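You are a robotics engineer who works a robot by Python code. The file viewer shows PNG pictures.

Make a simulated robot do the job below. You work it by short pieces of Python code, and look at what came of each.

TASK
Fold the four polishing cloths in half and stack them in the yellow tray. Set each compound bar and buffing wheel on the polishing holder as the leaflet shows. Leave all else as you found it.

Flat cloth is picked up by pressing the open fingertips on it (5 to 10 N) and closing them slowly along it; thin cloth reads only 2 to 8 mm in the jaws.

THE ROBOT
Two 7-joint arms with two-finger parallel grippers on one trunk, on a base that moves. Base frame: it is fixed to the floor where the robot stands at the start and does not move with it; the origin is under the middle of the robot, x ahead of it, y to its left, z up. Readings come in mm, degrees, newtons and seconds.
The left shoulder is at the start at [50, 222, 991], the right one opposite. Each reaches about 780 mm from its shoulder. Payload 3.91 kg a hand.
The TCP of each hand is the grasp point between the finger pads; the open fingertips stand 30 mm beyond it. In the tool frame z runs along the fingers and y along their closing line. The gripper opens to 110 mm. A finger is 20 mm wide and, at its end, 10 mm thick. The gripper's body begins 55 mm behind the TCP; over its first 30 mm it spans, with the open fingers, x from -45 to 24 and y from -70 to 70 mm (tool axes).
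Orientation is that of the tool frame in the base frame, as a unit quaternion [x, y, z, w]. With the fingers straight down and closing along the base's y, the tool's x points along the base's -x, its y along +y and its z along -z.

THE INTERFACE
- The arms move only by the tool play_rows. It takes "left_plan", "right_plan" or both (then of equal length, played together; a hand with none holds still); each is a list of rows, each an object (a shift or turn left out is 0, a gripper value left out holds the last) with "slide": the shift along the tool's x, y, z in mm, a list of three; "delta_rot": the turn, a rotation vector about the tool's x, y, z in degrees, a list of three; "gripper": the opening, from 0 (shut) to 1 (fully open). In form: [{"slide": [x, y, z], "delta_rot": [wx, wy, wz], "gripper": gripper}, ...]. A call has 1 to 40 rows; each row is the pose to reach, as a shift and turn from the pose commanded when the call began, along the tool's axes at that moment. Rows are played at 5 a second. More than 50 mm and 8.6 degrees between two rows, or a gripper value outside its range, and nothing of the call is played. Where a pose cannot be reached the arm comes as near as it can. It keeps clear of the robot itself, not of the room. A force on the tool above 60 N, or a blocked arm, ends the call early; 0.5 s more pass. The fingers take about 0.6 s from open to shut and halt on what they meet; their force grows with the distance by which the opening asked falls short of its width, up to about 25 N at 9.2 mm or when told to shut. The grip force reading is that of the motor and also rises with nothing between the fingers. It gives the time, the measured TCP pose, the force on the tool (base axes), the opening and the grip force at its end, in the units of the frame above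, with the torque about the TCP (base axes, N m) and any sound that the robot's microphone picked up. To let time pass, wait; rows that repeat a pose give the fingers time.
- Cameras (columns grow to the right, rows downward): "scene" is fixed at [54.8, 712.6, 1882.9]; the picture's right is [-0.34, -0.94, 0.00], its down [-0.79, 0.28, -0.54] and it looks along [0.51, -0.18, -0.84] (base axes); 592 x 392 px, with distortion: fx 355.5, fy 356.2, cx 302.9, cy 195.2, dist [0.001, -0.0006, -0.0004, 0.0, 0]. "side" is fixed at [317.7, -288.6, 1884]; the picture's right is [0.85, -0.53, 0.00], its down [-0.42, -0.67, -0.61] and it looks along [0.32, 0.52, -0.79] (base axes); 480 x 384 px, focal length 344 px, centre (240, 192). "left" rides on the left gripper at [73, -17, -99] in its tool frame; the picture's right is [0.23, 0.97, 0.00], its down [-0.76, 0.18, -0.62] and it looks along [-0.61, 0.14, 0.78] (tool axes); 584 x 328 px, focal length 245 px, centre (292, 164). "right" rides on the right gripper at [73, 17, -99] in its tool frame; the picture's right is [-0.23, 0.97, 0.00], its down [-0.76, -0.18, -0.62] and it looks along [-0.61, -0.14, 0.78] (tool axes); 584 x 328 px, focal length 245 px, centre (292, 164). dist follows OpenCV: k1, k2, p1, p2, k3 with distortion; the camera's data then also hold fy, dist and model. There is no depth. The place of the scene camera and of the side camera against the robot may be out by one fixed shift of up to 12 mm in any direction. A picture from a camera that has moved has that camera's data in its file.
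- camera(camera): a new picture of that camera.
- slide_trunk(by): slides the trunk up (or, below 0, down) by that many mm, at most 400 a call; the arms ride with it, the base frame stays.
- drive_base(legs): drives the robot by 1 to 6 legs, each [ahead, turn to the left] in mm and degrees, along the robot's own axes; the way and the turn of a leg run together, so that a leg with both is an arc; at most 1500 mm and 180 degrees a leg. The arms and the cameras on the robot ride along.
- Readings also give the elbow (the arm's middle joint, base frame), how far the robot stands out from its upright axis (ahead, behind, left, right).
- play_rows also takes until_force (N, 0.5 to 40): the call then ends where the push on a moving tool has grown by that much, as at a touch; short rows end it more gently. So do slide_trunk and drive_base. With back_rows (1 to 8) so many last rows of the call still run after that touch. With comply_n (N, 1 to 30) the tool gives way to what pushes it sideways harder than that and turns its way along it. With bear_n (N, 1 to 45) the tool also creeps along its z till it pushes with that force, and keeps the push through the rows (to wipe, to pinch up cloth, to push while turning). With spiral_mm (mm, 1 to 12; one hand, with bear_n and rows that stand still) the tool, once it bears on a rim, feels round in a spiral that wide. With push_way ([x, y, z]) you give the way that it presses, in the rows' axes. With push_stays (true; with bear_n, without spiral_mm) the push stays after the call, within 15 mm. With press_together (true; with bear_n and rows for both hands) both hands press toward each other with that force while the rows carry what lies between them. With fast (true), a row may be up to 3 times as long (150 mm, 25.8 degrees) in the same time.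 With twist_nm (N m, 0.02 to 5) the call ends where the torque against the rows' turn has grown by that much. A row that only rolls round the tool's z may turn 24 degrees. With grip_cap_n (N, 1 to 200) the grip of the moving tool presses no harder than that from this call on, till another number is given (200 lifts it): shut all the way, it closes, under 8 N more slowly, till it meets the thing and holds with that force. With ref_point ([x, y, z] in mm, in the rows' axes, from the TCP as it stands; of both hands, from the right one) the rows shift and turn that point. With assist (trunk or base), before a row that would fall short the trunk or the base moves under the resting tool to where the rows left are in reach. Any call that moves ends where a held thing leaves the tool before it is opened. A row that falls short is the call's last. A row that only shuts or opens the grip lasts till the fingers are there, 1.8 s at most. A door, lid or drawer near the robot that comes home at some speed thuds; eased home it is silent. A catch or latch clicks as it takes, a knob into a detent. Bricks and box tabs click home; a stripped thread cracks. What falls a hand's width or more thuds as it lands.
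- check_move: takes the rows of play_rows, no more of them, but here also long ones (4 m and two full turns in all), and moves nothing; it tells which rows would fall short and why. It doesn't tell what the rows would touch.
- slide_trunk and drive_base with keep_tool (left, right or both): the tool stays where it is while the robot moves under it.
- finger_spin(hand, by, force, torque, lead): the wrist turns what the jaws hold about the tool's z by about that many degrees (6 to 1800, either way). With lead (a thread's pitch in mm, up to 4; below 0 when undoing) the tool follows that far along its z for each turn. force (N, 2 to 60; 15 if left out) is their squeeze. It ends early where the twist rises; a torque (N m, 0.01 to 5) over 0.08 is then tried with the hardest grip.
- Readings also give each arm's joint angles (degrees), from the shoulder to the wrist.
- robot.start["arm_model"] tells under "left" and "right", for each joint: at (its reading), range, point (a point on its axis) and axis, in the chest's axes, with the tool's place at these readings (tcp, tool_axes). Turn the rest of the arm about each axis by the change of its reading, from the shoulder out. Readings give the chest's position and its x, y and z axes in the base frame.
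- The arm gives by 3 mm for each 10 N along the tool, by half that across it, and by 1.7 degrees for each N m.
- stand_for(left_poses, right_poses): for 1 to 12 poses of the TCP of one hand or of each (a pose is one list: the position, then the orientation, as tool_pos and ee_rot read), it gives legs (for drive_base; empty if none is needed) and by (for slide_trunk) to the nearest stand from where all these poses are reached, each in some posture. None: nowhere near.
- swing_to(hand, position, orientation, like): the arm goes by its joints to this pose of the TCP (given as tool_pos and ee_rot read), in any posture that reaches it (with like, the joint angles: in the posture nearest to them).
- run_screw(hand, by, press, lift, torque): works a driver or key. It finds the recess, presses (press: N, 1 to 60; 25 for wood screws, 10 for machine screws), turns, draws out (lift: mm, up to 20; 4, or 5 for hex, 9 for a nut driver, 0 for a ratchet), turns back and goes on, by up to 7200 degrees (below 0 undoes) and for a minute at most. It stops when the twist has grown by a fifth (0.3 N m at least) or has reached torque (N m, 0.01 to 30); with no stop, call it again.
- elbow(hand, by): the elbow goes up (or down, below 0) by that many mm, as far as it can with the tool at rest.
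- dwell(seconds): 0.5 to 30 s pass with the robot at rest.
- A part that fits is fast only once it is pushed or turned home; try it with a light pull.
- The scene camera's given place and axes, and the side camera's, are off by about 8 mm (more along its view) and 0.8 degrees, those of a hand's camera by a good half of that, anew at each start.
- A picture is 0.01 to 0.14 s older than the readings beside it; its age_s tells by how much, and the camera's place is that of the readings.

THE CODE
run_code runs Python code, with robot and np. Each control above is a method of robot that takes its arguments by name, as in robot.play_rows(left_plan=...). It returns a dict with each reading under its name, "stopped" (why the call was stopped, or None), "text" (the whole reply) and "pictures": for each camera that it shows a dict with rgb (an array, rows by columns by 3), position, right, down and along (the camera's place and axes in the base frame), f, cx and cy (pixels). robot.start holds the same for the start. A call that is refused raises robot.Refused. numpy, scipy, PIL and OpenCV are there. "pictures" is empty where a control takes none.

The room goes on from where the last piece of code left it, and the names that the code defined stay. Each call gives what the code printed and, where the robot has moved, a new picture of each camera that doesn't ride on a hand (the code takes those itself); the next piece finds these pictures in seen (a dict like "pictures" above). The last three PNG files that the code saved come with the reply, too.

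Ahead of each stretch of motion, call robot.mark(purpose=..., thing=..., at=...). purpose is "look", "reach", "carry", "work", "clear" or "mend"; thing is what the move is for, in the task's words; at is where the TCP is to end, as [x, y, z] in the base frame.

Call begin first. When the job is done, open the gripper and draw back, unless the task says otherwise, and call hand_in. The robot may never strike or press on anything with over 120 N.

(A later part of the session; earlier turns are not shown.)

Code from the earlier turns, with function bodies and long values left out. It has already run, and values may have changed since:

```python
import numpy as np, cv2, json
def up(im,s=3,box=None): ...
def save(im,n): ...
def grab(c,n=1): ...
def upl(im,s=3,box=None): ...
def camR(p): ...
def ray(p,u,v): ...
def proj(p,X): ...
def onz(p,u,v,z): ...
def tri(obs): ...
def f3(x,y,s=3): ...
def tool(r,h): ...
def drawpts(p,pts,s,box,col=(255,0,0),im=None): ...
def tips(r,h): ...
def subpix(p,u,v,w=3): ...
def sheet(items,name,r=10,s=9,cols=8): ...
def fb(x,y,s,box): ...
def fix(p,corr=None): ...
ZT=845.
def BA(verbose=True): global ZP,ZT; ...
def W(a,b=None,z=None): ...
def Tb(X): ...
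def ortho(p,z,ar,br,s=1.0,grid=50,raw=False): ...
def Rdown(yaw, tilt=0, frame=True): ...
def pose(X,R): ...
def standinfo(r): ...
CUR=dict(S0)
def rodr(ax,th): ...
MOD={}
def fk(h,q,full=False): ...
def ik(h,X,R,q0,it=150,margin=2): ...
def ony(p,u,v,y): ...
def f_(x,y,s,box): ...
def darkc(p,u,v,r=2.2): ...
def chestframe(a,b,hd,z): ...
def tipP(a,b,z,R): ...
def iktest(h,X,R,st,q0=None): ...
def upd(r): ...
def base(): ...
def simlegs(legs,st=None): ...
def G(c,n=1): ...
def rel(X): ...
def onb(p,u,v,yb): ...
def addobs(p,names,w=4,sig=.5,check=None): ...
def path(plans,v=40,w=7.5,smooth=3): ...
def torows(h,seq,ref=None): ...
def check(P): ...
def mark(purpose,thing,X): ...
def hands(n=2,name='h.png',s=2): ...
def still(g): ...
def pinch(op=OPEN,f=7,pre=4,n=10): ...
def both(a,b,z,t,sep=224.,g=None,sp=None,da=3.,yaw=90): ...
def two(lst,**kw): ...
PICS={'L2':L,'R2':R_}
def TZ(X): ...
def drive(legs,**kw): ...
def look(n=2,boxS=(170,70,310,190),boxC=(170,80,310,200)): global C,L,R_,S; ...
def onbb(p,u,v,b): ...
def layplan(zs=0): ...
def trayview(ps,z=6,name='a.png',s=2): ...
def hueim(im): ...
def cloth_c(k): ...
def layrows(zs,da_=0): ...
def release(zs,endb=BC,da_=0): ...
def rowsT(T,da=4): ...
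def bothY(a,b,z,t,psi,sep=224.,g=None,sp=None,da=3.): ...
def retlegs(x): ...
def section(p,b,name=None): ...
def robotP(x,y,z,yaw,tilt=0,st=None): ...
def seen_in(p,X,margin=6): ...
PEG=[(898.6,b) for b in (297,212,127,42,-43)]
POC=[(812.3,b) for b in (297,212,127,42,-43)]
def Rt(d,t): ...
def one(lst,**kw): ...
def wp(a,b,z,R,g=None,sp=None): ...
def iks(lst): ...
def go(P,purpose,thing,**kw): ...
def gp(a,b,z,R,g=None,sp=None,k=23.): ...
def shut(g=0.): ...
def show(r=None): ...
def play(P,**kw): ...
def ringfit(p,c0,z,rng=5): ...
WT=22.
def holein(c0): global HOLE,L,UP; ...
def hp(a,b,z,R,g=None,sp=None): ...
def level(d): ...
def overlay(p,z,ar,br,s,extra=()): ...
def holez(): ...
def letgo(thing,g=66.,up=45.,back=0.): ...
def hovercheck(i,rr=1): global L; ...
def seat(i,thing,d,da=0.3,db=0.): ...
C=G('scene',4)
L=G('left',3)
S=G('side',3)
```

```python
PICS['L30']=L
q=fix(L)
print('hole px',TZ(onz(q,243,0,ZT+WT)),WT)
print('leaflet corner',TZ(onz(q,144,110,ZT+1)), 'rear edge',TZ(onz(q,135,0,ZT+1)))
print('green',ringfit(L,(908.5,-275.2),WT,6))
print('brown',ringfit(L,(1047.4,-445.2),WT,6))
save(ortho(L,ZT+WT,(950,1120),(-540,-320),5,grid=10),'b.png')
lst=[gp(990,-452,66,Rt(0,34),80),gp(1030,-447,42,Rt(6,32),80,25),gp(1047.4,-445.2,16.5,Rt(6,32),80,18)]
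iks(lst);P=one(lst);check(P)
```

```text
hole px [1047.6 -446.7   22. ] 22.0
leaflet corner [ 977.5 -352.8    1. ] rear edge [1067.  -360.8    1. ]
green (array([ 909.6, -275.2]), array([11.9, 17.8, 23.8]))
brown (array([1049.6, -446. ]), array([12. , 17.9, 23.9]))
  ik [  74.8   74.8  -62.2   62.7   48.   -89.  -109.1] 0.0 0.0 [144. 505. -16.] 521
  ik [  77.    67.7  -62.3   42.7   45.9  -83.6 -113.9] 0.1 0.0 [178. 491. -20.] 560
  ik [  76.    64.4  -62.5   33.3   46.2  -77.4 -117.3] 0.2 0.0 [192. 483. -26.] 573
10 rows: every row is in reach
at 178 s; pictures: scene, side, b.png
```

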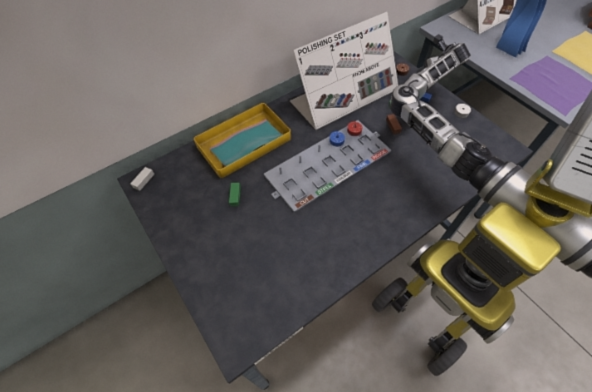

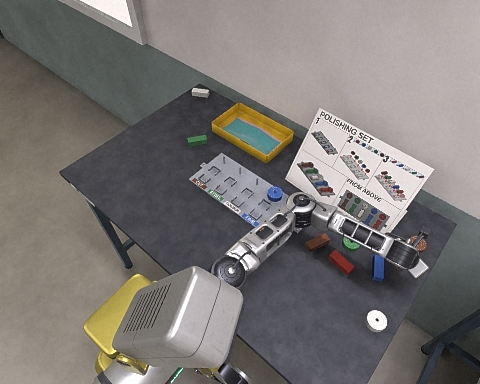

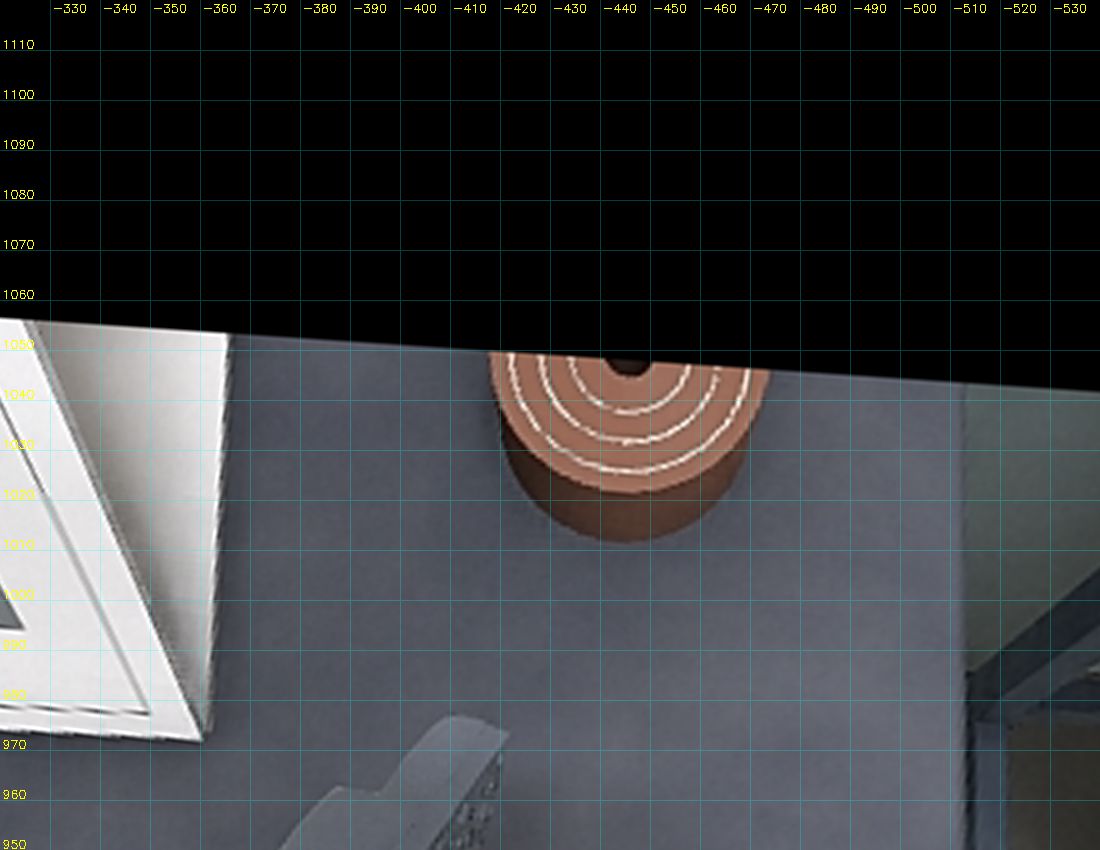

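```python
wa,wb=1049.0,-446.0
lst=[gp(990,-453,66,Rt(0,34),80),gp(1032,-448,42,Rt(6,32),80,25),gp(wa,wb,16.5,Rt(6,32),80,18)]
r=go(one(lst),'reach','brown buffing wheel')
if r and not r['stopped']:
    shut();c=holein((wa,wb));RG=tool(CUR,'left')[1];save(upl(L['rgb'],2),'c.png')
```

```text
10 rows: every row is in reach
t 180.6 base [260.  -65.2 -87.3] g23 [1049.  -446.3   16.2] zdir [ 0.527  0.056 -0.848] w 80.5 gf 0.0 F [-1.2  1.1  0.6] q [  78.   61.  -61.   27.   44.  -76. -120.]
  grip 53.8 24.7 F [-1.1  1.3  0.9]
  wheel at [1049.7 -446.1] rings [11.9 17.9 23.9] hole in tool [ 3.6 -0.3 18.3]
at 182 s; pictures: scene, side, c.png
```

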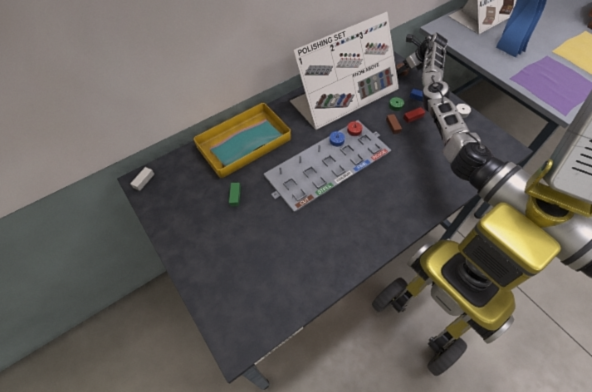

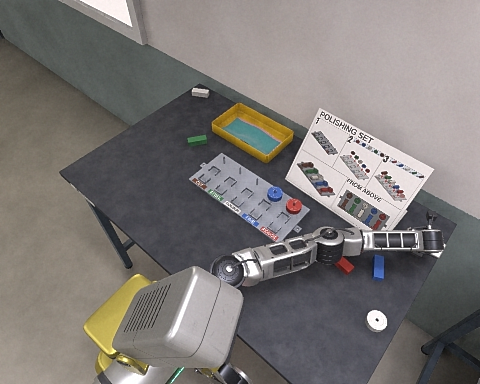

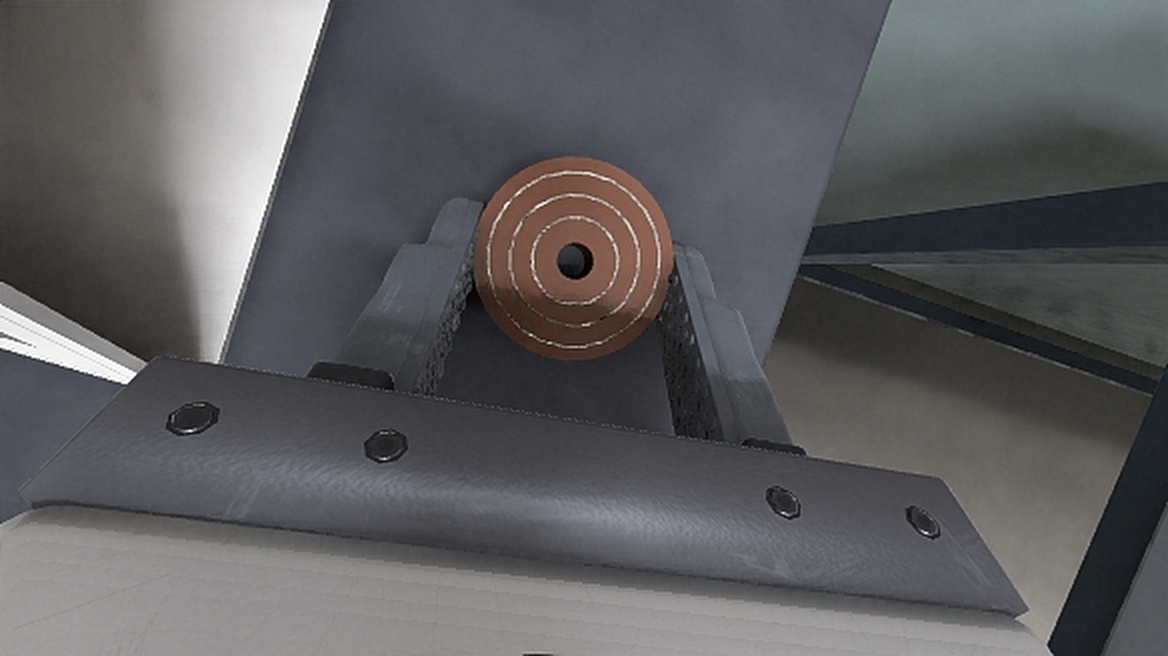

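```python
R=RG
lst=[hp(c[0]-8,c[1],48,R,None,25),hp(930,-432,86,level(2)),hp(862,-330,88,level(-4))]
iks(lst)
r=go(one(lst),'carry','brown buffing wheel')
if r and not r['stopped']:
    print(holez())
    st=(*simlegs([[0,35.3]]),CUR['chest position'][2]);q=CUR['left_joint angles']
    for e in [hp(890,200,88,level(24)),hp(*PEG[0],77,level(18)),hp(*PEG[0],33,level(18))]:
        rr=iktest('left',e[0],e[1],st,q);q=rr[0];print(*rr)
```

```text
ik [  78.2   65.5  -61.    36.9   44.1  -81.8 -117.2] 0.0 0.0 [188. 486. -19.] 568
  ik [ 71.7  80.7 -59.2  80.8  52.6 -99.2 -98. ] 0.0 0.0 [115. 513. -11.] 472
  ik [ 67.8 105.8 -62.6 115.5  65.9 -94.8 -87.5] 0.0 0.0 [ -6. 513.  33.] 346
11 rows: every row is in reach
t 184.2 base [260.  -65.2 -87.3] g23 [ 860.9 -330.1   81.9] zdir [ 0.531 -0.035 -0.847] w 53.8 gf 25.2 F [-0.8 -2.9 -0.6] q [ 70. 105. -65. 115.  65. -96. -88.]
[ 861.4 -329.9   87.8]
[  74.2  131.   -74.9  115.5   71.6  -73.9 -113.7] 0.0 0.0 [-123.  459.   54.] 346
[  78.6  138.   -82.2  102.    78.7  -62.5 -140.5] 0.0 0.0 [-153.  436.   44.] 400
[  80.8  137.3  -90.4  102.5   74.1  -56.7 -137.5] 0.0 0.0 [-153.  439.   33.] 398
at 184 s; pictures: scene, side
```

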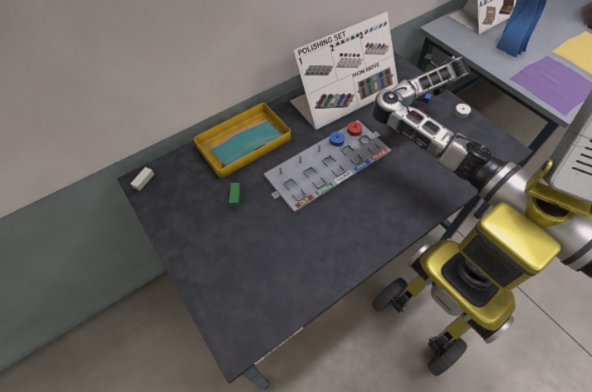

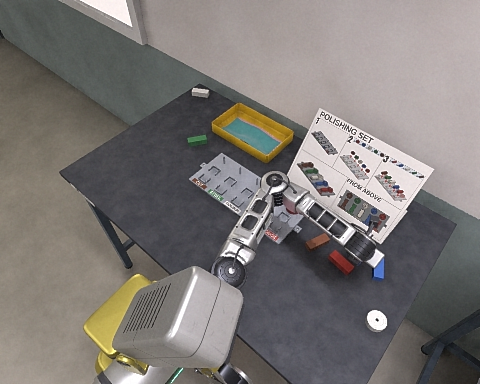

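```python
mark('carry','brown buffing wheel',hp(903,66,88,level(31))[0])
r=drive([[0,35.3]])
print(holez())
if not r['stopped']:
    lst=[hp(898,230,88,level(22)),hp(*PEG[0],79,level(18),None,30),hp(PEG[0][0]+.3,PEG[0][1],77,level(18),None,10)]
    iks(lst)
    r=go(one(lst),'carry','brown buffing wheel')
    if r: hovercheck(0)
```

```text
STOPPED: stopped in leg 1: the robot was blocked (the scanner: something stands in the base's way); the commanded pose is now the measured one
t 189.7 base [257.6 -60.4 -69.9] g23 [ 914.  -135.    81.9] zdir [ 0.516  0.121 -0.848] w 53.8 gf 25.0 F [ 0.  -2.6 -0.2] q [ 70. 105. -65. 115.  65. -95. -88.]
  took 5.5 ['stops so far: 2', "stopped in leg 1: the robot was blocked (the scanner: something stands in the base's way); the commanded pose is now the measured one"]
[ 914.5 -134.6   87.8]
at 190 s; pictures: scene, side
```

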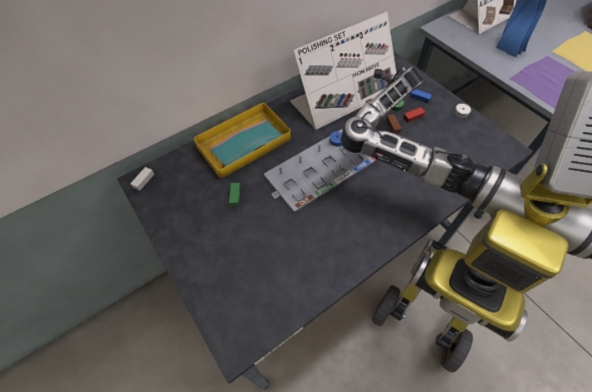

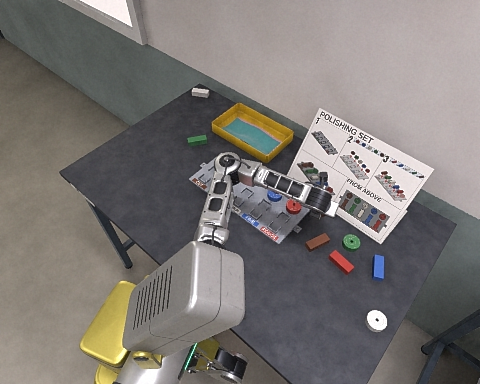

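```python
print(r['text'])
C=G('scene',4);S=G('side',4)
save(upl(C['rgb'],4,(330,120,592,392)),'a.png')
save(upl(S['rgb'],4,(60,200,400,384)),'b.png')
```

```text
time: 189.7
left_tool_pos: [903.0, 132.0, 950.0]
left_ee_rot: [0.928, 0.25, 0.266, -0.072]
left_wrist_force: [0.8, -2.5, -0.2]
left_torque: [0.4, -0.02, 0.19]
left_width: 53.8
left_grip_force: 25.0
left_joint angles: [70.5, 105.2, -64.8, 114.8, 65.1, -95.3, -88.5]
left_elbow: [671.0, 330.0, 1090.0]
right_tool_pos: [297.6, -371.1, 1027.3]
right_ee_rot: [0.917, 0.399, 0.0, -0.001]
right_wrist_force: [1.4, -1.1, 0.7]
right_torque: [0.12, 0.28, -0.08]
right_width: 59.4
right_grip_force: 0.1
right_joint angles: [109.7, 56.0, -79.1, 121.6, -65.5, 106.7, -29.6]
right_elbow: [31.0, -436.0, 1127.0]
trunk travel left (down, up): [-304.0, 179.0]
robot x, y, heading: [264.0, 17.6, -52.9]
stands out: [390.0, 290.0, 610.0, 520.0]
chest position: [263.8, 16.6, 1061.9]
chest axes: [[0.6032, -0.7976, 0.0], [0.7976, 0.6032, 0.0], [0.0, 0.0, 1.0]]
stops so far: 2
stopped in leg 1: the robot was blocked (the scanner: something stands in the base's way); the commanded pose is now the measured one
at 190 s; pictures: a.png, b.png
```

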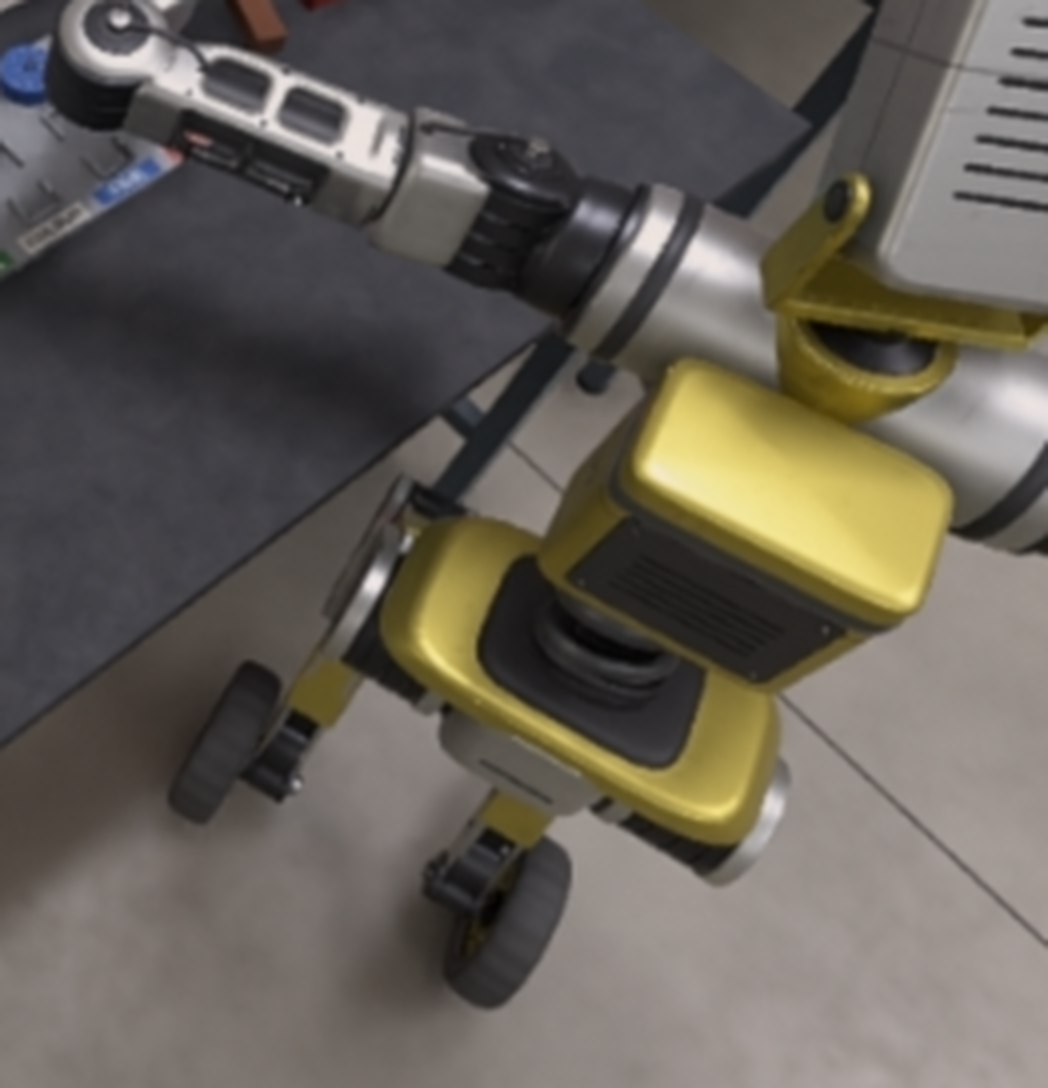

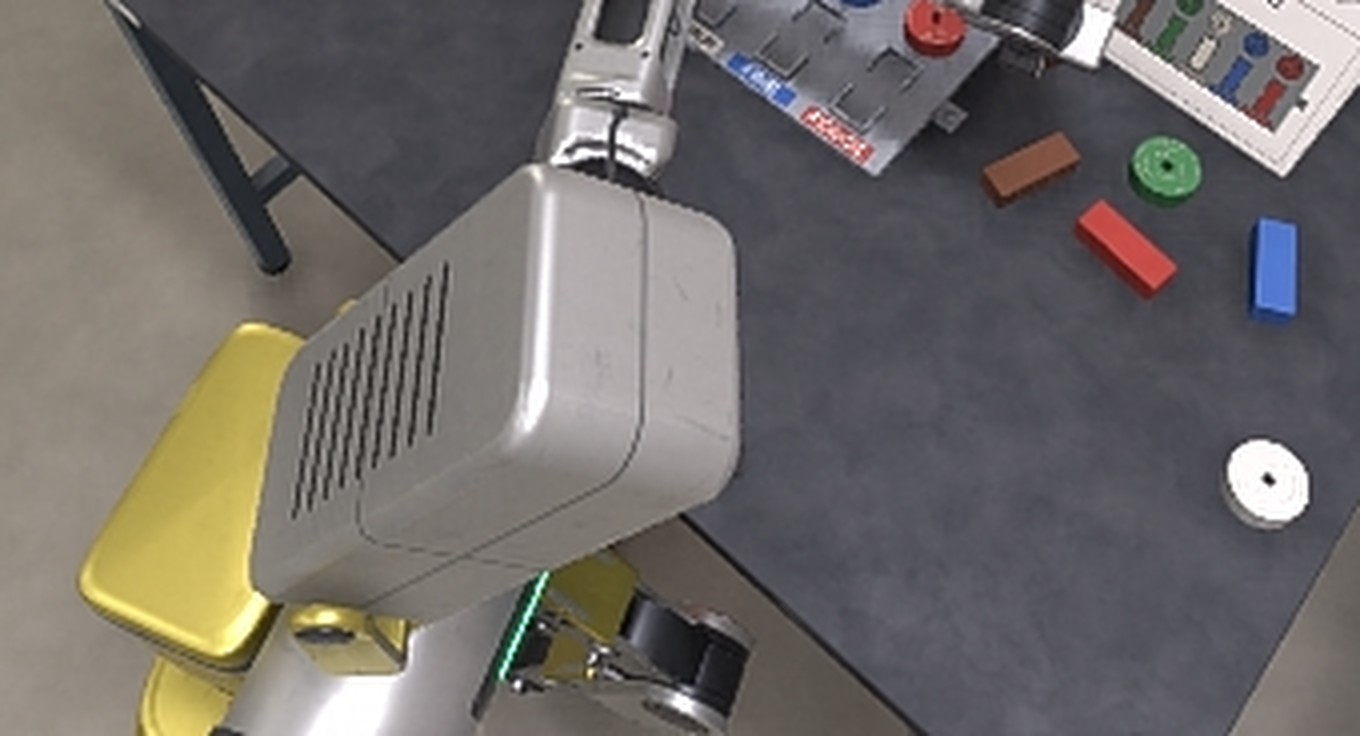

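```python
for d in (20,30,40):
    lst=[hp(898,100,88,level(d)),hp(898,230,88,level(d)),hp(*PEG[0],77,level(d)),hp(*PEG[0],33,level(d))]
    print('dir',d);check(one(lst))
T=[('peg0',hp(*PEG[0],77,level(24))),('peg0',hp(*PEG[0],33,level(24))),
   ('gw',gp(909.6,-275.2,16,Rt(-20,10))),('peg1',gp(*PEG[1],72,Rt(15,10))),('ww',gp(727.3,-462.4,16,Rt(-30,12))),('peg2',gp(*PEG[2],72,Rt(0,12))),
   ('redbar',gp(823,-291,16,Rt(-99.2,0))),('redbar2',gp(823,-291,16,Rt(80.8,0))),('poc4',gp(*POC[4],27,Rt(0,0))),('bluebar',gp(885,-391,16,Rt(25.7,14))),('poc3',gp(*POC[3],27,Rt(0,14))),('brownbar',gp(835.6,-191.6,16,Rt(-21.6,0))),('poc0',gp(*POC[0],27,Rt(0,0)))]
for legs in ([],[[-40,14]],[[-70,8]],[[-100,0]]):
    st=(*simlegs(legs),CUR['chest position'][2]);print('stance',np.round(st,1))
    for n,e in T:
        print('  ',n,*iktest('left',e[0],e[1],st,CUR['left_joint angles']))
```

```text
dir 20
15 rows: left hand would fall short: row 13, 14, 15 (row 13: joint 2, 7 at its end (1 is at the shoulder); short by 24.0 mm and 0.0 degrees; another posture of the arm reaches the last pose; with assist the robot looks for a place from which the rows are in reach)
dir 30
15 rows: left hand would fall short: row 15 (row 15: joint 2, 7 at its end (1 is at the shoulder); short by 5.0 mm and 0.0 degrees; another posture of the arm reaches the last pose; with assist the robot looks for a place from which the rows are in reach)
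dir 40
15 rows: every row is in reach
stance [ 257.6  -60.4  -69.9 1061.9]
   peg0 [ 134.1  145.   -63.6   94.9   35.1 -105.8 -170. ] 3.8 1.2 [-124.  408. -156.] 425
   peg0 [ 139.2  145.   -67.8   91.8   30.1 -104.  -170. ] 15.3 4.7 [-108.  408. -172.] 436
   gw [  70.3   80.8  -64.7   86.2   78.4  -89.7 -125.9] 0.0 0.0 [115. 513. -14.] 455
   peg1 [  87.2  144.2  -77.9   87.5   87.   -91.7 -151.9] 0.0 0.0 [-179.  412.   15.] 451
   ww [  74.7   45.8  -64.7   85.2   66.2  -99.8 -106.7] 0.1 0.0 [265. 423. -50.] 458
   peg2 [  79.3  142.8  -78.4   99.6   93.7  -82.9 -152. ] 0.0 0.0 [-171.  418.   46.] 409
   redbar [ 138.5   74.2 -145.   107.1   89.6  -79.4 -170. ] 53.1 16.7 [123. 505.  58.] 380
   redbar2 [ 69.2  77.4 -62.4  94.2  86.1 -97.5 -13.8] 0.0 0.0 [130. 509. -21.] 428
   poc4 [  75.4  127.2  -78.3  119.4   97.7  -85.7 -117.4] 0.0 0.0 [-108.  471.   45.] 330
   bluebar [  76.3   51.2  -62.4   62.3   60.4 -103.5  -79.7] 0.1 0.0 [247. 443. -38.] 522
   poc3 [ 122.9  145.   -89.6  128.6   68.2 -113.  -134.8] 2.8 0.7 [-145.  409. -126.] 290
   brownbar [  70.1   97.3  -69.3  105.2   92.7  -90.3 -123.3] 0.0 0.0 [ 34. 520.  13.] 387
   poc0 [  95.3  145.   -80.8   76.6   80.5 -107.9 -170. ] 35.7 12.5 [-182.  409.  -18.] 485
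stance [ 239.4  -24.8  -55.9 1061.9]
   peg0 [  76.1  136.7  -81.5  103.    74.6  -65.6 -127.2] 0.0 0.0 [-147.  441.   52.] 396
   peg0 [  74.3  135.8  -89.3  103.5   71.4  -57.4 -122.5] 0.0 0.0 [-142.  444.   54.] 394
   gw [  78.5   45.2  -63.6   58.1   66.2  -93.7 -135.5] 0.0 0.0 [270. 421. -36.] 531
   peg1 [  74.4  120.9  -71.9   90.3   91.4  -87.1 -138.2] 0.0 0.0 [-80. 487.  43.] 441
   ww [  82.7   13.1  -68.4   47.4   60.9  -92.9 -123.8] 0.0 0.0 [343. 272. -30.] 552
   peg2 [  73.8  114.9  -68.8   98.1   89.8  -86.3 -139.4] 0.0 0.0 [-52. 500.  37.] 414
   redbar [ 111.9   49.3 -120.6   88.6   91.   -74.2 -170. ] 25.9 20.8 [246. 437.  68.] 447
   redbar2 [  74.7   42.1  -58.2   67.1   70.7 -104.7  -23.9] 0.1 0.0 [277. 409. -51.] 510
   poc4 [  71.    93.3  -66.8  108.2   92.4  -93.7 -108.9] 0.0 0.0 [ 54. 520.   7.] 376
   bluebar [ 87.9  12.  -66.3  15.   52.2 -89.7 -97.5] 16.2 2.3 [345. 266.  -3.] 586
   poc3 [  71.7  114.6  -73.2  124.    83.3  -80.3 -112.3] 0.0 0.0 [-49. 501.  39.] 310
   brownbar [  72.8   62.4  -62.7   85.1   81.  -101.1 -125.8] 0.0 0.0 [199. 478. -37.] 459
   poc0 [  77.1  135.5  -85.    92.6   99.   -85.6 -166.9] 0.0 0.0 [-143.  445.   46.] 433
stance [ 229.1    3.5  -61.9 1061.9]
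   peg0 [  77.1  141.7  -83.   103.1   74.3  -66.  -126.2] 0.0 0.0 [-165.  422.   52.] 395
   peg0 [  75.6  140.7  -91.1  103.6   71.1  -57.9 -121.5] 0.0 0.0 [-161.  426.   54.] 394
   gw [  78.3   49.6  -63.    55.4   66.4  -93.  -136.4] 0.0 0.0 [254. 438. -33.] 537
   peg1 [  75.2  126.   -74.    90.1   91.9  -86.4 -137.5] 0.0 0.0 [-103.  474.   46.] 442
   ww [  83.    17.2  -67.3   43.5   60.4  -92.1 -125.7] 0.0 0.0 [339. 293. -27.] 559
   peg2 [  74.5  119.9  -70.9   97.6   90.5  -85.4 -138.9] 0.0 0.0 [-76. 490.  42.] 416
   redbar [ 115.8   53.8 -126.1   87.4   91.6  -73.2 -170. ] 25.0 21.8 [225. 453.  72.] 451
   redbar2 [  74.5   46.8  -57.6   64.7   71.  -103.9  -24.8] 0.0 0.0 [261. 428. -47.] 516
   poc4 [  71.3   98.4  -68.5  107.1   93.5  -92.1 -108.8] 0.0 0.0 [ 29. 519.  15.] 380
   bluebar [ 87.9  17.4 -65.   14.   50.8 -89.2 -97.9] 21.0 2.9 [340. 294.  -2.] 586
   poc3 [  72.2  119.3  -75.   123.2   83.8  -79.4 -111.5] 0.0 0.0 [-71. 491.  44.] 314
   brownbar [  72.2   67.5  -62.7   83.3   82.   -99.9 -126.2] 0.0 0.0 [177. 490. -31.] 464
   poc0 [  78.3  140.6  -86.4   92.8   98.8  -85.7 -165.9] 0.0 0.0 [-163.  427.   45.] 433
stance [ 223.2   33.6  -69.9 1061.9]
   peg0 [ 116.2  145.   -78.7  103.1   50.7  -95.5 -141.7] 0.0 0.0 [-160.  409.  -99.] 396
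   peg0 [  39.2  145.   -99.1  103.5   90.8  -25.6 -114. ] 0.1 0.0 [-99. 409. 178.] 394
   gw [  76.9   58.1  -62.4   55.9   67.9  -92.3 -135.9] 0.1 0.0 [220. 466. -30.] 536
   peg1 [  76.8  134.   -77.    90.1   92.4  -85.9 -137.7] 0.0 0.0 [-137.  450.   49.] 442
   ww [  82.4   25.5  -65.9   44.3   60.2  -92.3 -125.4] 0.0 0.0 [325. 334. -28.] 558
   peg2 [  75.8  128.2  -74.1   97.6   91.4  -84.3 -139. ] 0.0 0.0 [-112.  468.   47.] 416
   redbar [ 122.2   60.6 -133.8   87.7   91.8  -73.  -170. ] 25.1 21.5 [192. 474.  73.] 450
   redbar2 [  73.4   55.5  -57.5   65.1   73.3 -102.7  -24.2] 0.0 0.0 [228. 458. -42.] 515
   poc4 [  72.1  107.1  -71.7  107.3   95.3  -89.5 -109. ] 0.0 0.0 [-14. 512.  27.] 379
   bluebar [  90.1   20.9  -63.6    4.    49.   -86.3 -102. ] 20.4 2.9 [334. 312.   9.] 587
   poc3 [  73.4  127.5  -78.1  123.4   84.5  -77.9 -111.5] 0.0 0.0 [-108.  470.   51.] 313
   brownbar [  71.2   76.4  -63.7   83.7   84.8  -97.4 -125.8] 0.0 0.0 [136. 507. -20.] 463
   poc0 [ 110.6  145.   -79.1   92.1   72.7 -113.  -168.2] 2.0 0.4 [-169.  409.  -78.] 435
at 190 s; pictures: scene, side
```

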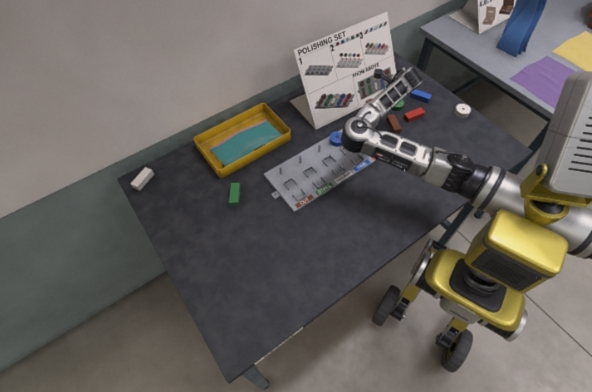

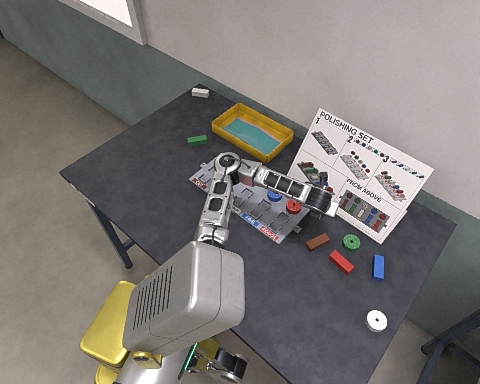

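```python
T=[('peg0',hp(*PEG[0],77,level(28))),('peg0',hp(*PEG[0],33,level(28))),
   ('gw',gp(909.6,-275.2,16,Rt(-20,10))),('peg1',gp(*PEG[1],72,Rt(15,10))),('ww',gp(727.3,-462.4,16,Rt(-30,12))),('peg2',gp(*PEG[2],72,Rt(0,12))),
   ('redbar2',gp(823,-291,16,Rt(80.8,0))),('poc4',gp(*POC[4],27,Rt(0,0))),('bluebar14',gp(885,-391,16,Rt(25.7,14))),('bluebar22',gp(885,-391,16,Rt(25.7,22))),('bluebar0',gp(885,-391,16,Rt(25.7,0))),('poc3',gp(*POC[3],27,Rt(0,18))),('brownbar',gp(835.6,-191.6,16,Rt(-21.6,0))),('poc0',gp(*POC[0],27,Rt(0,0)))]
for legs in ([[-30,8]],[[-30,11]]):
    st=(*simlegs(legs),CUR['chest position'][2]);print('stance',np.round(st,1))
    for n,e in T:
        print('  ',n,*iktest('left',e[0],e[1],st,CUR['left_joint angles']))
print(MOD['left']['rg'])
```

```text
stance [ 245.4  -33.   -61.9 1061.9]
   peg0 [  85.3  145.   -83.3  102.    70.5  -71.7 -129.4] 0.1 0.0 [-182.  409.   22.] 400
   peg0 [  76.8  144.7  -92.4  102.6   71.4  -57.7 -122.8] 0.1 0.0 [-176.  410.   52.] 397
   gw [  74.7   59.   -62.7   70.2   70.   -93.9 -130.9] 0.2 0.0 [215. 468. -36.] 502
   peg1 [  76.5  131.4  -76.    90.7   92.9  -85.7 -142.4] 0.0 0.0 [-126.  458.   47.] 440
   ww [  79.5   26.6  -66.9   63.6   62.2  -96.6 -116.5] 0.0 0.0 [321. 339. -42.] 519
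   peg2 [  75.9  126.6  -73.3   99.9   92.   -84.1 -143.1] 0.0 0.0 [-106.  473.   45.] 407
   redbar2 [  71.7   55.5  -58.3   78.3   76.2 -103.6  -19. ] 0.0 0.0 [227. 458. -47.] 480
   poc4 [  72.2  106.7  -71.1  113.3   95.3  -89.6 -110.7] 0.1 0.0 [-12. 513.  27.] 355
   bluebar14 [ 85.1  24.7 -65.1  27.9  53.6 -95.9 -93. ] 0.0 0.0 [328. 330. -15.] 578
   bluebar22 [ 83.4  25.1 -67.   34.3  47.7 -97.4 -88.1] 0.1 0.0 [326. 332. -24.] 571
   bluebar0 [  90.8   18.4  -61.9    4.    61.5  -91.7 -107.9] 4.6 0.7 [338. 300.  14.] 587
   poc3 [  73.3  129.6  -78.6  130.3   80.4  -74.3 -113.3] 0.0 0.0 [-116.  464.   54.] 282
   brownbar [  70.7   75.8  -63.8   93.4   85.8  -97.7 -123.5] 0.0 0.0 [138. 506. -21.] 431
   poc0 [  89.6  144.1  -85.1   91.4   90.   -94.6 -170. ] 2.0 0.9 [-179.  413.    4.] 438
stance [ 244.7  -33.3  -58.9 1061.9]
   peg0 [  76.9  141.5  -83.   102.7   74.1  -66.3 -125.4] 0.0 0.0 [-164.  423.   52.] 397
   peg0 [  75.5  140.4  -91.1  103.2   70.9  -58.2 -120.6] 0.0 0.0 [-160.  427.   54.] 395
   gw [  76.1   53.3  -63.    66.3   68.4  -94.2 -132.4] 0.0 0.0 [239. 450. -37.] 512
   peg1 [  75.5  127.   -74.4   90.8   92.4  -86.1 -140.8] 0.0 0.0 [-107.  471.   46.] 440
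   ww [  80.6   21.2  -67.7   58.5   61.7  -95.5 -118.8] 0.0 0.0 [332. 312. -39.] 531
   peg2 [  75.   121.7  -71.4   99.5   91.3  -84.9 -141.7] 0.0 0.0 [-84. 485.  43.] 409
   redbar2 [  72.7   49.8  -58.2   74.6   74.  -104.4  -20.6] 0.0 0.0 [249. 439. -51.] 490
   poc4 [  71.6  101.1  -69.2  111.7   94.2  -91.2 -109.8] 0.0 0.0 [ 15. 518.  19.] 362
   bluebar14 [  89.3   12.3  -66.     7.8   52.5  -89.6 -100.9] 1.1 0.3 [345. 268.   5.] 587
   bluebar22 [ 86.   16.  -67.9  21.7  47.  -93.2 -92.6] 0.1 0.0 [341. 287. -13.] 583
   bluebar0 [  88.1   20.   -61.8   14.8   62.2  -93.3 -102.3] 11.9 1.7 [336. 308.  -0.] 586
   poc3 [  72.4  124.   -76.5  129.5   79.9  -75.6 -111.7] 0.0 0.0 [-92. 480.  50.] 286
   brownbar [  71.4   70.1  -63.1   90.7   83.8  -99.4 -124.1] 0.0 0.0 [165. 496. -29.] 440
   poc0 [  80.   140.6  -86.4   91.6   97.6  -87.  -170. ] 0.1 0.0 [-164.  427.   39.] 437
[[ -66.  170.]
 [ -23.  147.]
 [-147.  147.]
 [   2.  144.]
 [-164.  164.]
 [-115.  115.]
 [-172.  172.]]
at 190 s; pictures: none, as the robot has not moved
```

```python
mark('carry','brown buffing wheel',hp(903,-5,88,level(22))[0])
r=drive([[-30,9]])
print(holez())
if not r['stopped']:
    lst=[hp(898,230,88,level(30)),hp(*PEG[0],79,level(32),None,30),hp(PEG[0][0]+.3,PEG[0][1],77,level(32),None,10)]
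    iks(lst+[hp(*PEG[0],33,level(32))])
    r=go(one(lst),'carry','brown buffing wheel')
    if r: hovercheck(0);print(CUR['left_elbow'])
```

```text
t 191.0 base [243.4 -33.1 -61. ] g23 [904.9  -5.1  81.5] zdir [ 0.491  0.199 -0.848] w 53.8 gf 24.5 F [ 0.9 -1.2  0.2] q [ 70. 105. -65. 115.  65. -95. -88.]
  took 1.3 ['stops so far: 2']
[905.3  -4.7  87.4]
  ik [  75.5  139.   -78.8  109.7   71.5  -73.9 -112.7] 0.1 0.0 [-154.  432.   57.] 370
  ik [  77.8  143.   -83.2  101.9   72.8  -68.7 -122.1] 0.1 0.0 [-170.  417.   50.] 400
  ik [  77.9  142.9  -83.5  101.9   72.5  -68.5 -121.9] 0.0 0.0 [-170.  417.   50.] 400
  ik [  80.6  142.1  -91.5  102.4   67.7  -63.6 -118.5] 0.0 0.0 [-170.  421.   36.] 398
12 rows: every row is in reach
t 194.4 base [243.3 -33.  -60.9] g23 [898.4 295.8  71.4] zdir [ 0.452  0.278 -0.848] w 53.8 gf 25.4 F [ 0.2 -0.9  0. ] q [  78.  143.  -84.  102.   72.  -69. -122.]
  hole by arm [898.7 296.3  77.3] by cam (array([898.7, 296.7]), array([11.9, 17.9, 23.9]))
[410.0, 458.0, 1109.0]
at 194 s; pictures: scene, side, a.png
```

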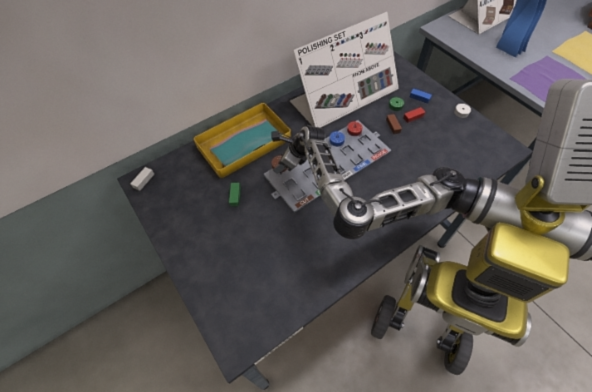

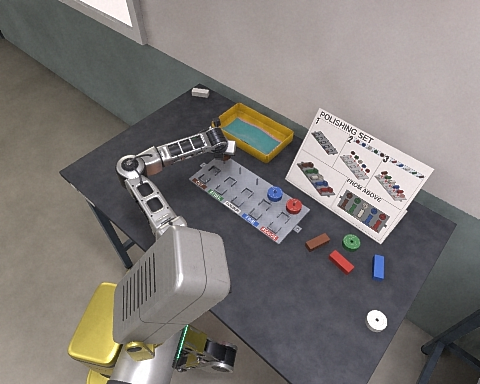

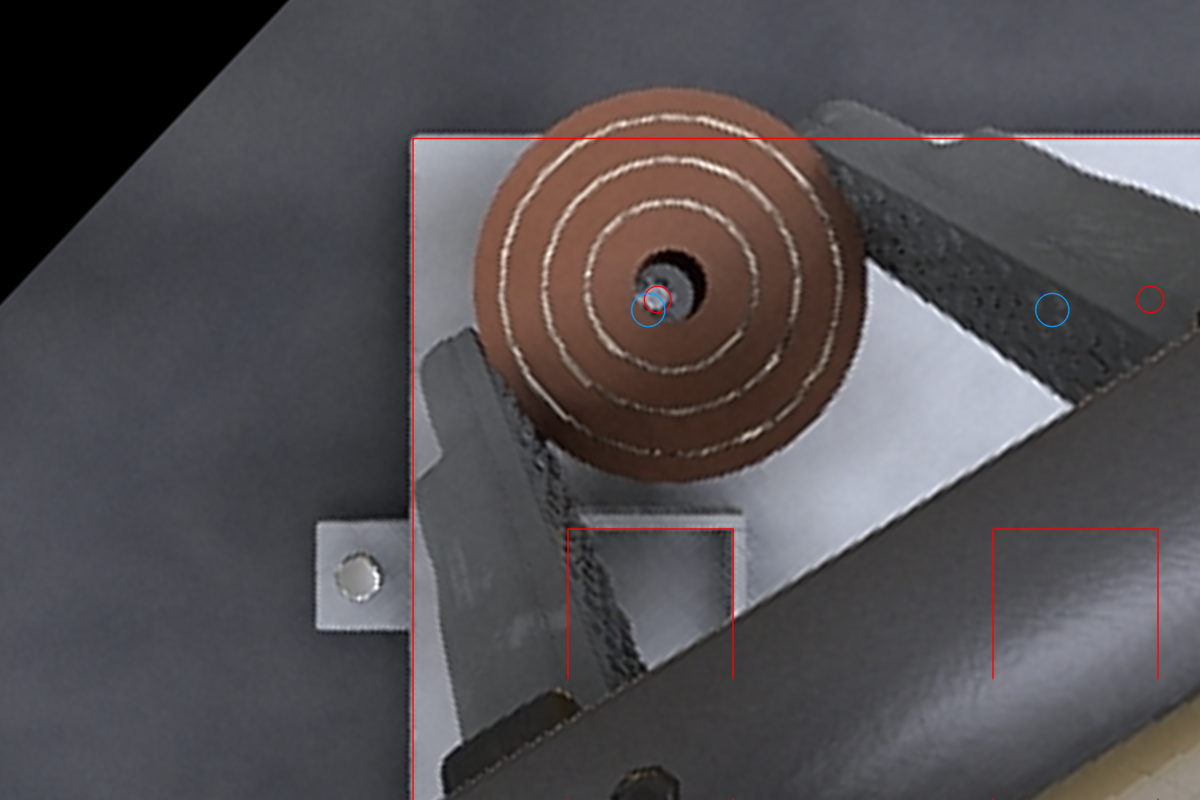

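```python
r=seat(0,'brown buffing wheel',32,da=0.7,db=0.3)
if holez()[2]<36.5:
    letgo('brown buffing wheel',up=52)
    L=G('left',2);save(upl(L['rgb'],2),'c.png')
```

```text
STOPPED: stopped in row 11 (left hand): the force on the tool changed by as much as was asked; the commanded pose now lies on the row's line, as far along as the tool go
t 197.6 base [243.3 -33.  -60.9] g23 [899.2 297.2  27.5] zdir [ 0.447  0.283 -0.848] w 53.8 gf 25.1 F [ 0.7 -0.   2.2] q [  81.  142.  -91.  102.   68.  -64. -119.]
  hole [899.6 297.7  33.4]
t 199.7 base [243.3 -33.  -60.9] g23 [898.9 297.9  79.4] zdir [ 0.447  0.283 -0.848] w 71.3 gf 0.1 F [-0.9 -0.2  1.5] q [  77.  143.  -82.  102.   74.  -69. -123.]
at 200 s; pictures: scene, side, c.png
```

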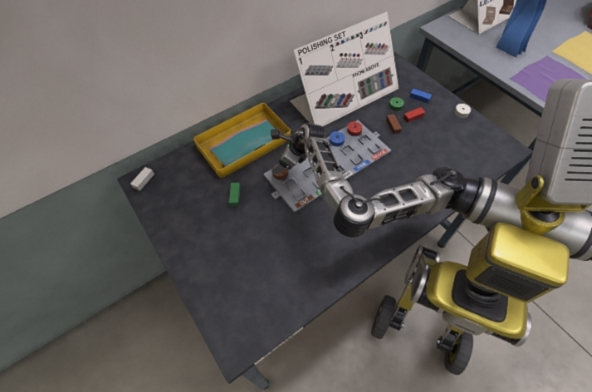

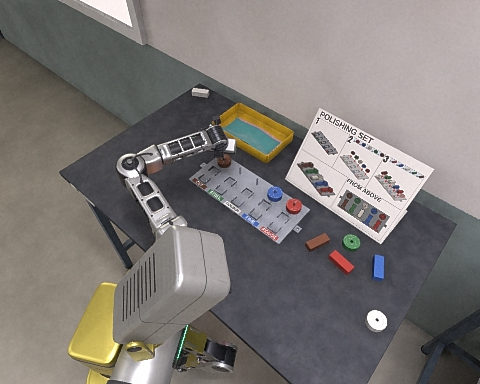

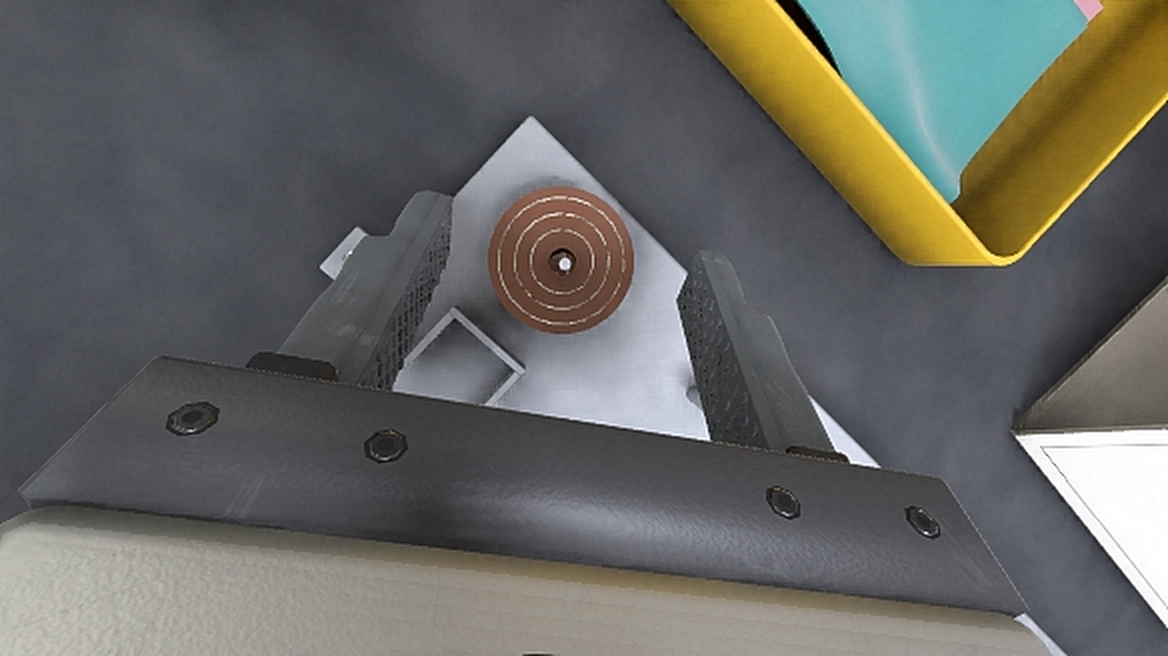

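```python
wa,wb=909.6,-275.2
R1=Rt(-14,15)
lst=[gp(893,-180,76,Rt(-10,17),78),gp(wa-2,wb+4,56,R1,78,34),gp(wa,wb,15,R1,78,20)]
iks(lst)
r=go(one(lst),'reach','green buffing wheel')
if r and not r['stopped']:
    shut();c=holein((wa,wb));RG=tool(CUR,'left')[1];PICS['L31']=L;save(upl(L['rgb'],2),'c.png')
```

```text
ik [  70.3   76.2  -53.9   94.8   70.7 -100.2 -116.3] 0.0 0.0 [136. 507. -18.] 426
  ik [  74.9   57.7  -56.4   74.7   63.2  -99.5 -123.7] 0.1 0.0 [220. 465. -34.] 490
  ik [  70.4   57.5  -57.4   74.1   62.5  -94.1 -122.9] 0.0 0.0 [218. 464. -48.] 492
20 rows: every row is in reach
t 204.0 base [243.3 -33.  -60.9] g23 [ 908.8 -276.    13.8] zdir [ 0.251 -0.061 -0.966] w 77.2 gf 0.0 F [ 1.3  0.1 -0.9] q [  72.   58.  -61.   75.   64.  -93. -122.]
  grip 53.8 24.9 F [ 1.2  0.5 -0.7]
  wheel at [ 908.4 -275.7] rings [11.9 18.  23.9] hole in tool [ 1.7 -0.2 14.9]
at 205 s; pictures: scene, side, c.png
```

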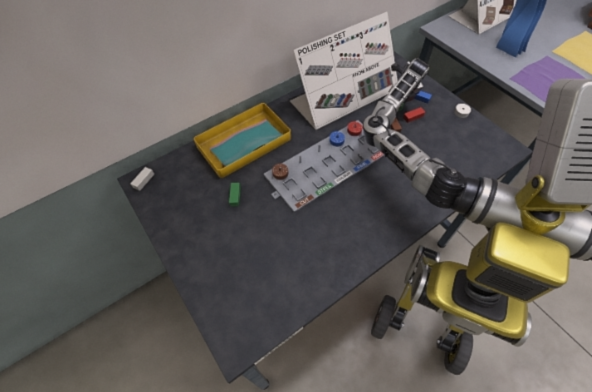

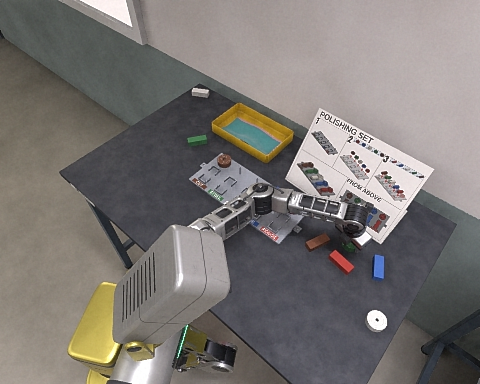

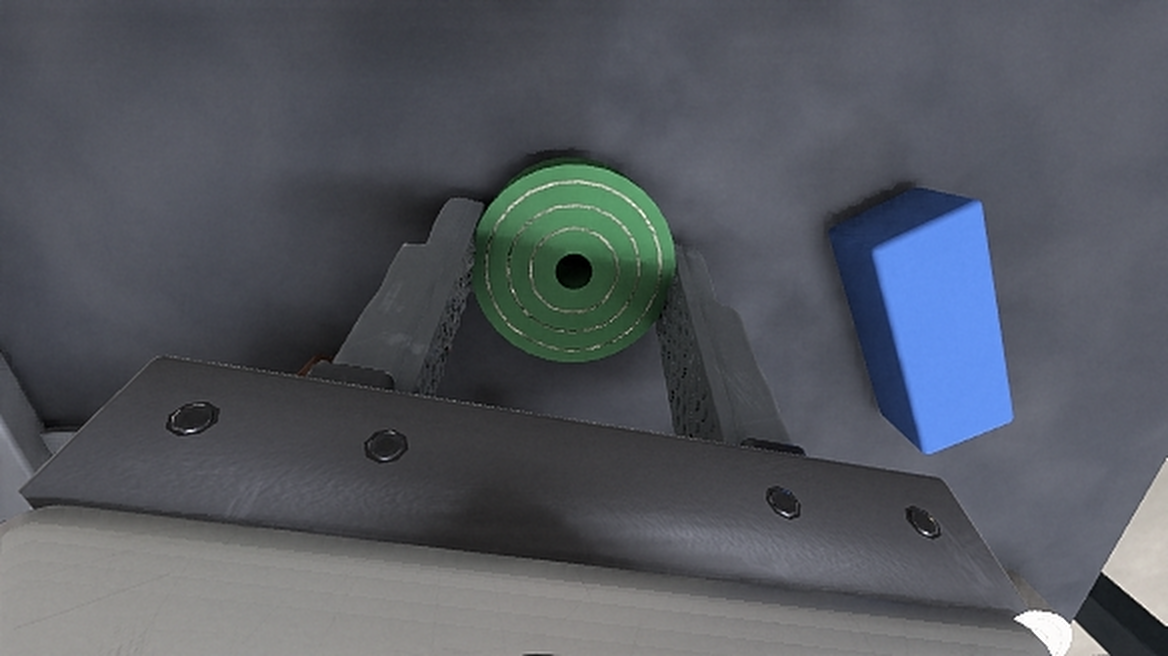

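```python
q=fix(PICS['L31']);u=lambda x,y:((x+.5)/2-.5,(y+.5)/2-.5)
print('bottom',[TZ(onz(q,*u(*p),ZT)) for p in [(830,230),(915,185),(880,413)]])
for z in (20,22,24,26):
    print(z,[TZ(onz(q,*u(*p),ZT+z))[:2] for p in [(873,252),(983,200),(926,455),(1015,420)]])
lst=[hp(c[0]-3,c[1]+4,56,RG,None,26),hp(895,-170,90,level(-8)),hp(897,150,90,level(10)),hp(*PEG[1],79,level(12),None,30),hp(PEG[1][0]+.5,PEG[1][1]+.4,77,level(12),None,10)]
iks(lst+[hp(*PEG[1],33,level(12))])
r=go(one(lst),'carry','green buffing wheel')
if r: hovercheck(1)
```

```text
bottom [array([ 912.4, -358.3,    0. ]), array([ 925.7, -382.7,    0. ]), array([ 841.3, -391.3,    0. ])]
20 [array([ 910.5, -360.7]), array([ 924.2, -388.5]), array([ 837.1, -396.3]), array([ 850.1, -423.8])]
22 [array([ 911.1, -359.3]), array([ 924.6, -386.8]), array([ 838.8, -394.4]), array([ 851.6, -421.5])]
24 [array([ 911.7, -358. ]), array([ 925., -385.]), array([ 840.5, -392.5]), array([ 853.2, -419.2])]
26 [array([ 912.3, -356.6]), array([ 925.3, -383.2]), array([ 842.2, -390.6]), array([ 854.7, -416.9])]
  ik [  75.8   58.5  -60.1   75.2   64.9  -97.4 -122.4] 0.0 0.0 [217. 467. -32.] 488
  ik [  73.    76.9  -55.8   93.    72.9 -101.6 -116.2] 0.0 0.0 [133. 508. -14.] 432
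  ik [  71.4  128.7  -71.3  101.    91.3  -81.2 -134.1] 0.0 0.0 [-110.  466.   61.] 403
  ik [  73.7  133.2  -76.8   95.4   92.1  -78.2 -142.7] 0.1 0.0 [-131.  452.   58.] 424
  ik [  73.8  133.1  -77.2   95.3   92.   -77.9 -142.7] 0.0 0.0 [-131.  453.   57.] 424
  ik [  76.1  132.6  -85.4   96.6   89.3  -71.5 -141.1] 0.0 0.0 [-131.  455.   47.] 419
18 rows: every row is in reach
t 208.9 base [243.3 -33.  -60.9] g23 [901.5 213.   69.3] zdir [ 0.253  0.052 -0.966] w 53.8 gf 24.9 F [-2.1 -0.9 -1.4] q [  77.  133.  -77.   95.   90.  -80. -144.]
  hole by arm [901.1 213.1  77.5] by cam (array([901.2, 213.5]), array([11.9, 17.9, 23.9]))
at 209 s; pictures: scene, side, a.png
```

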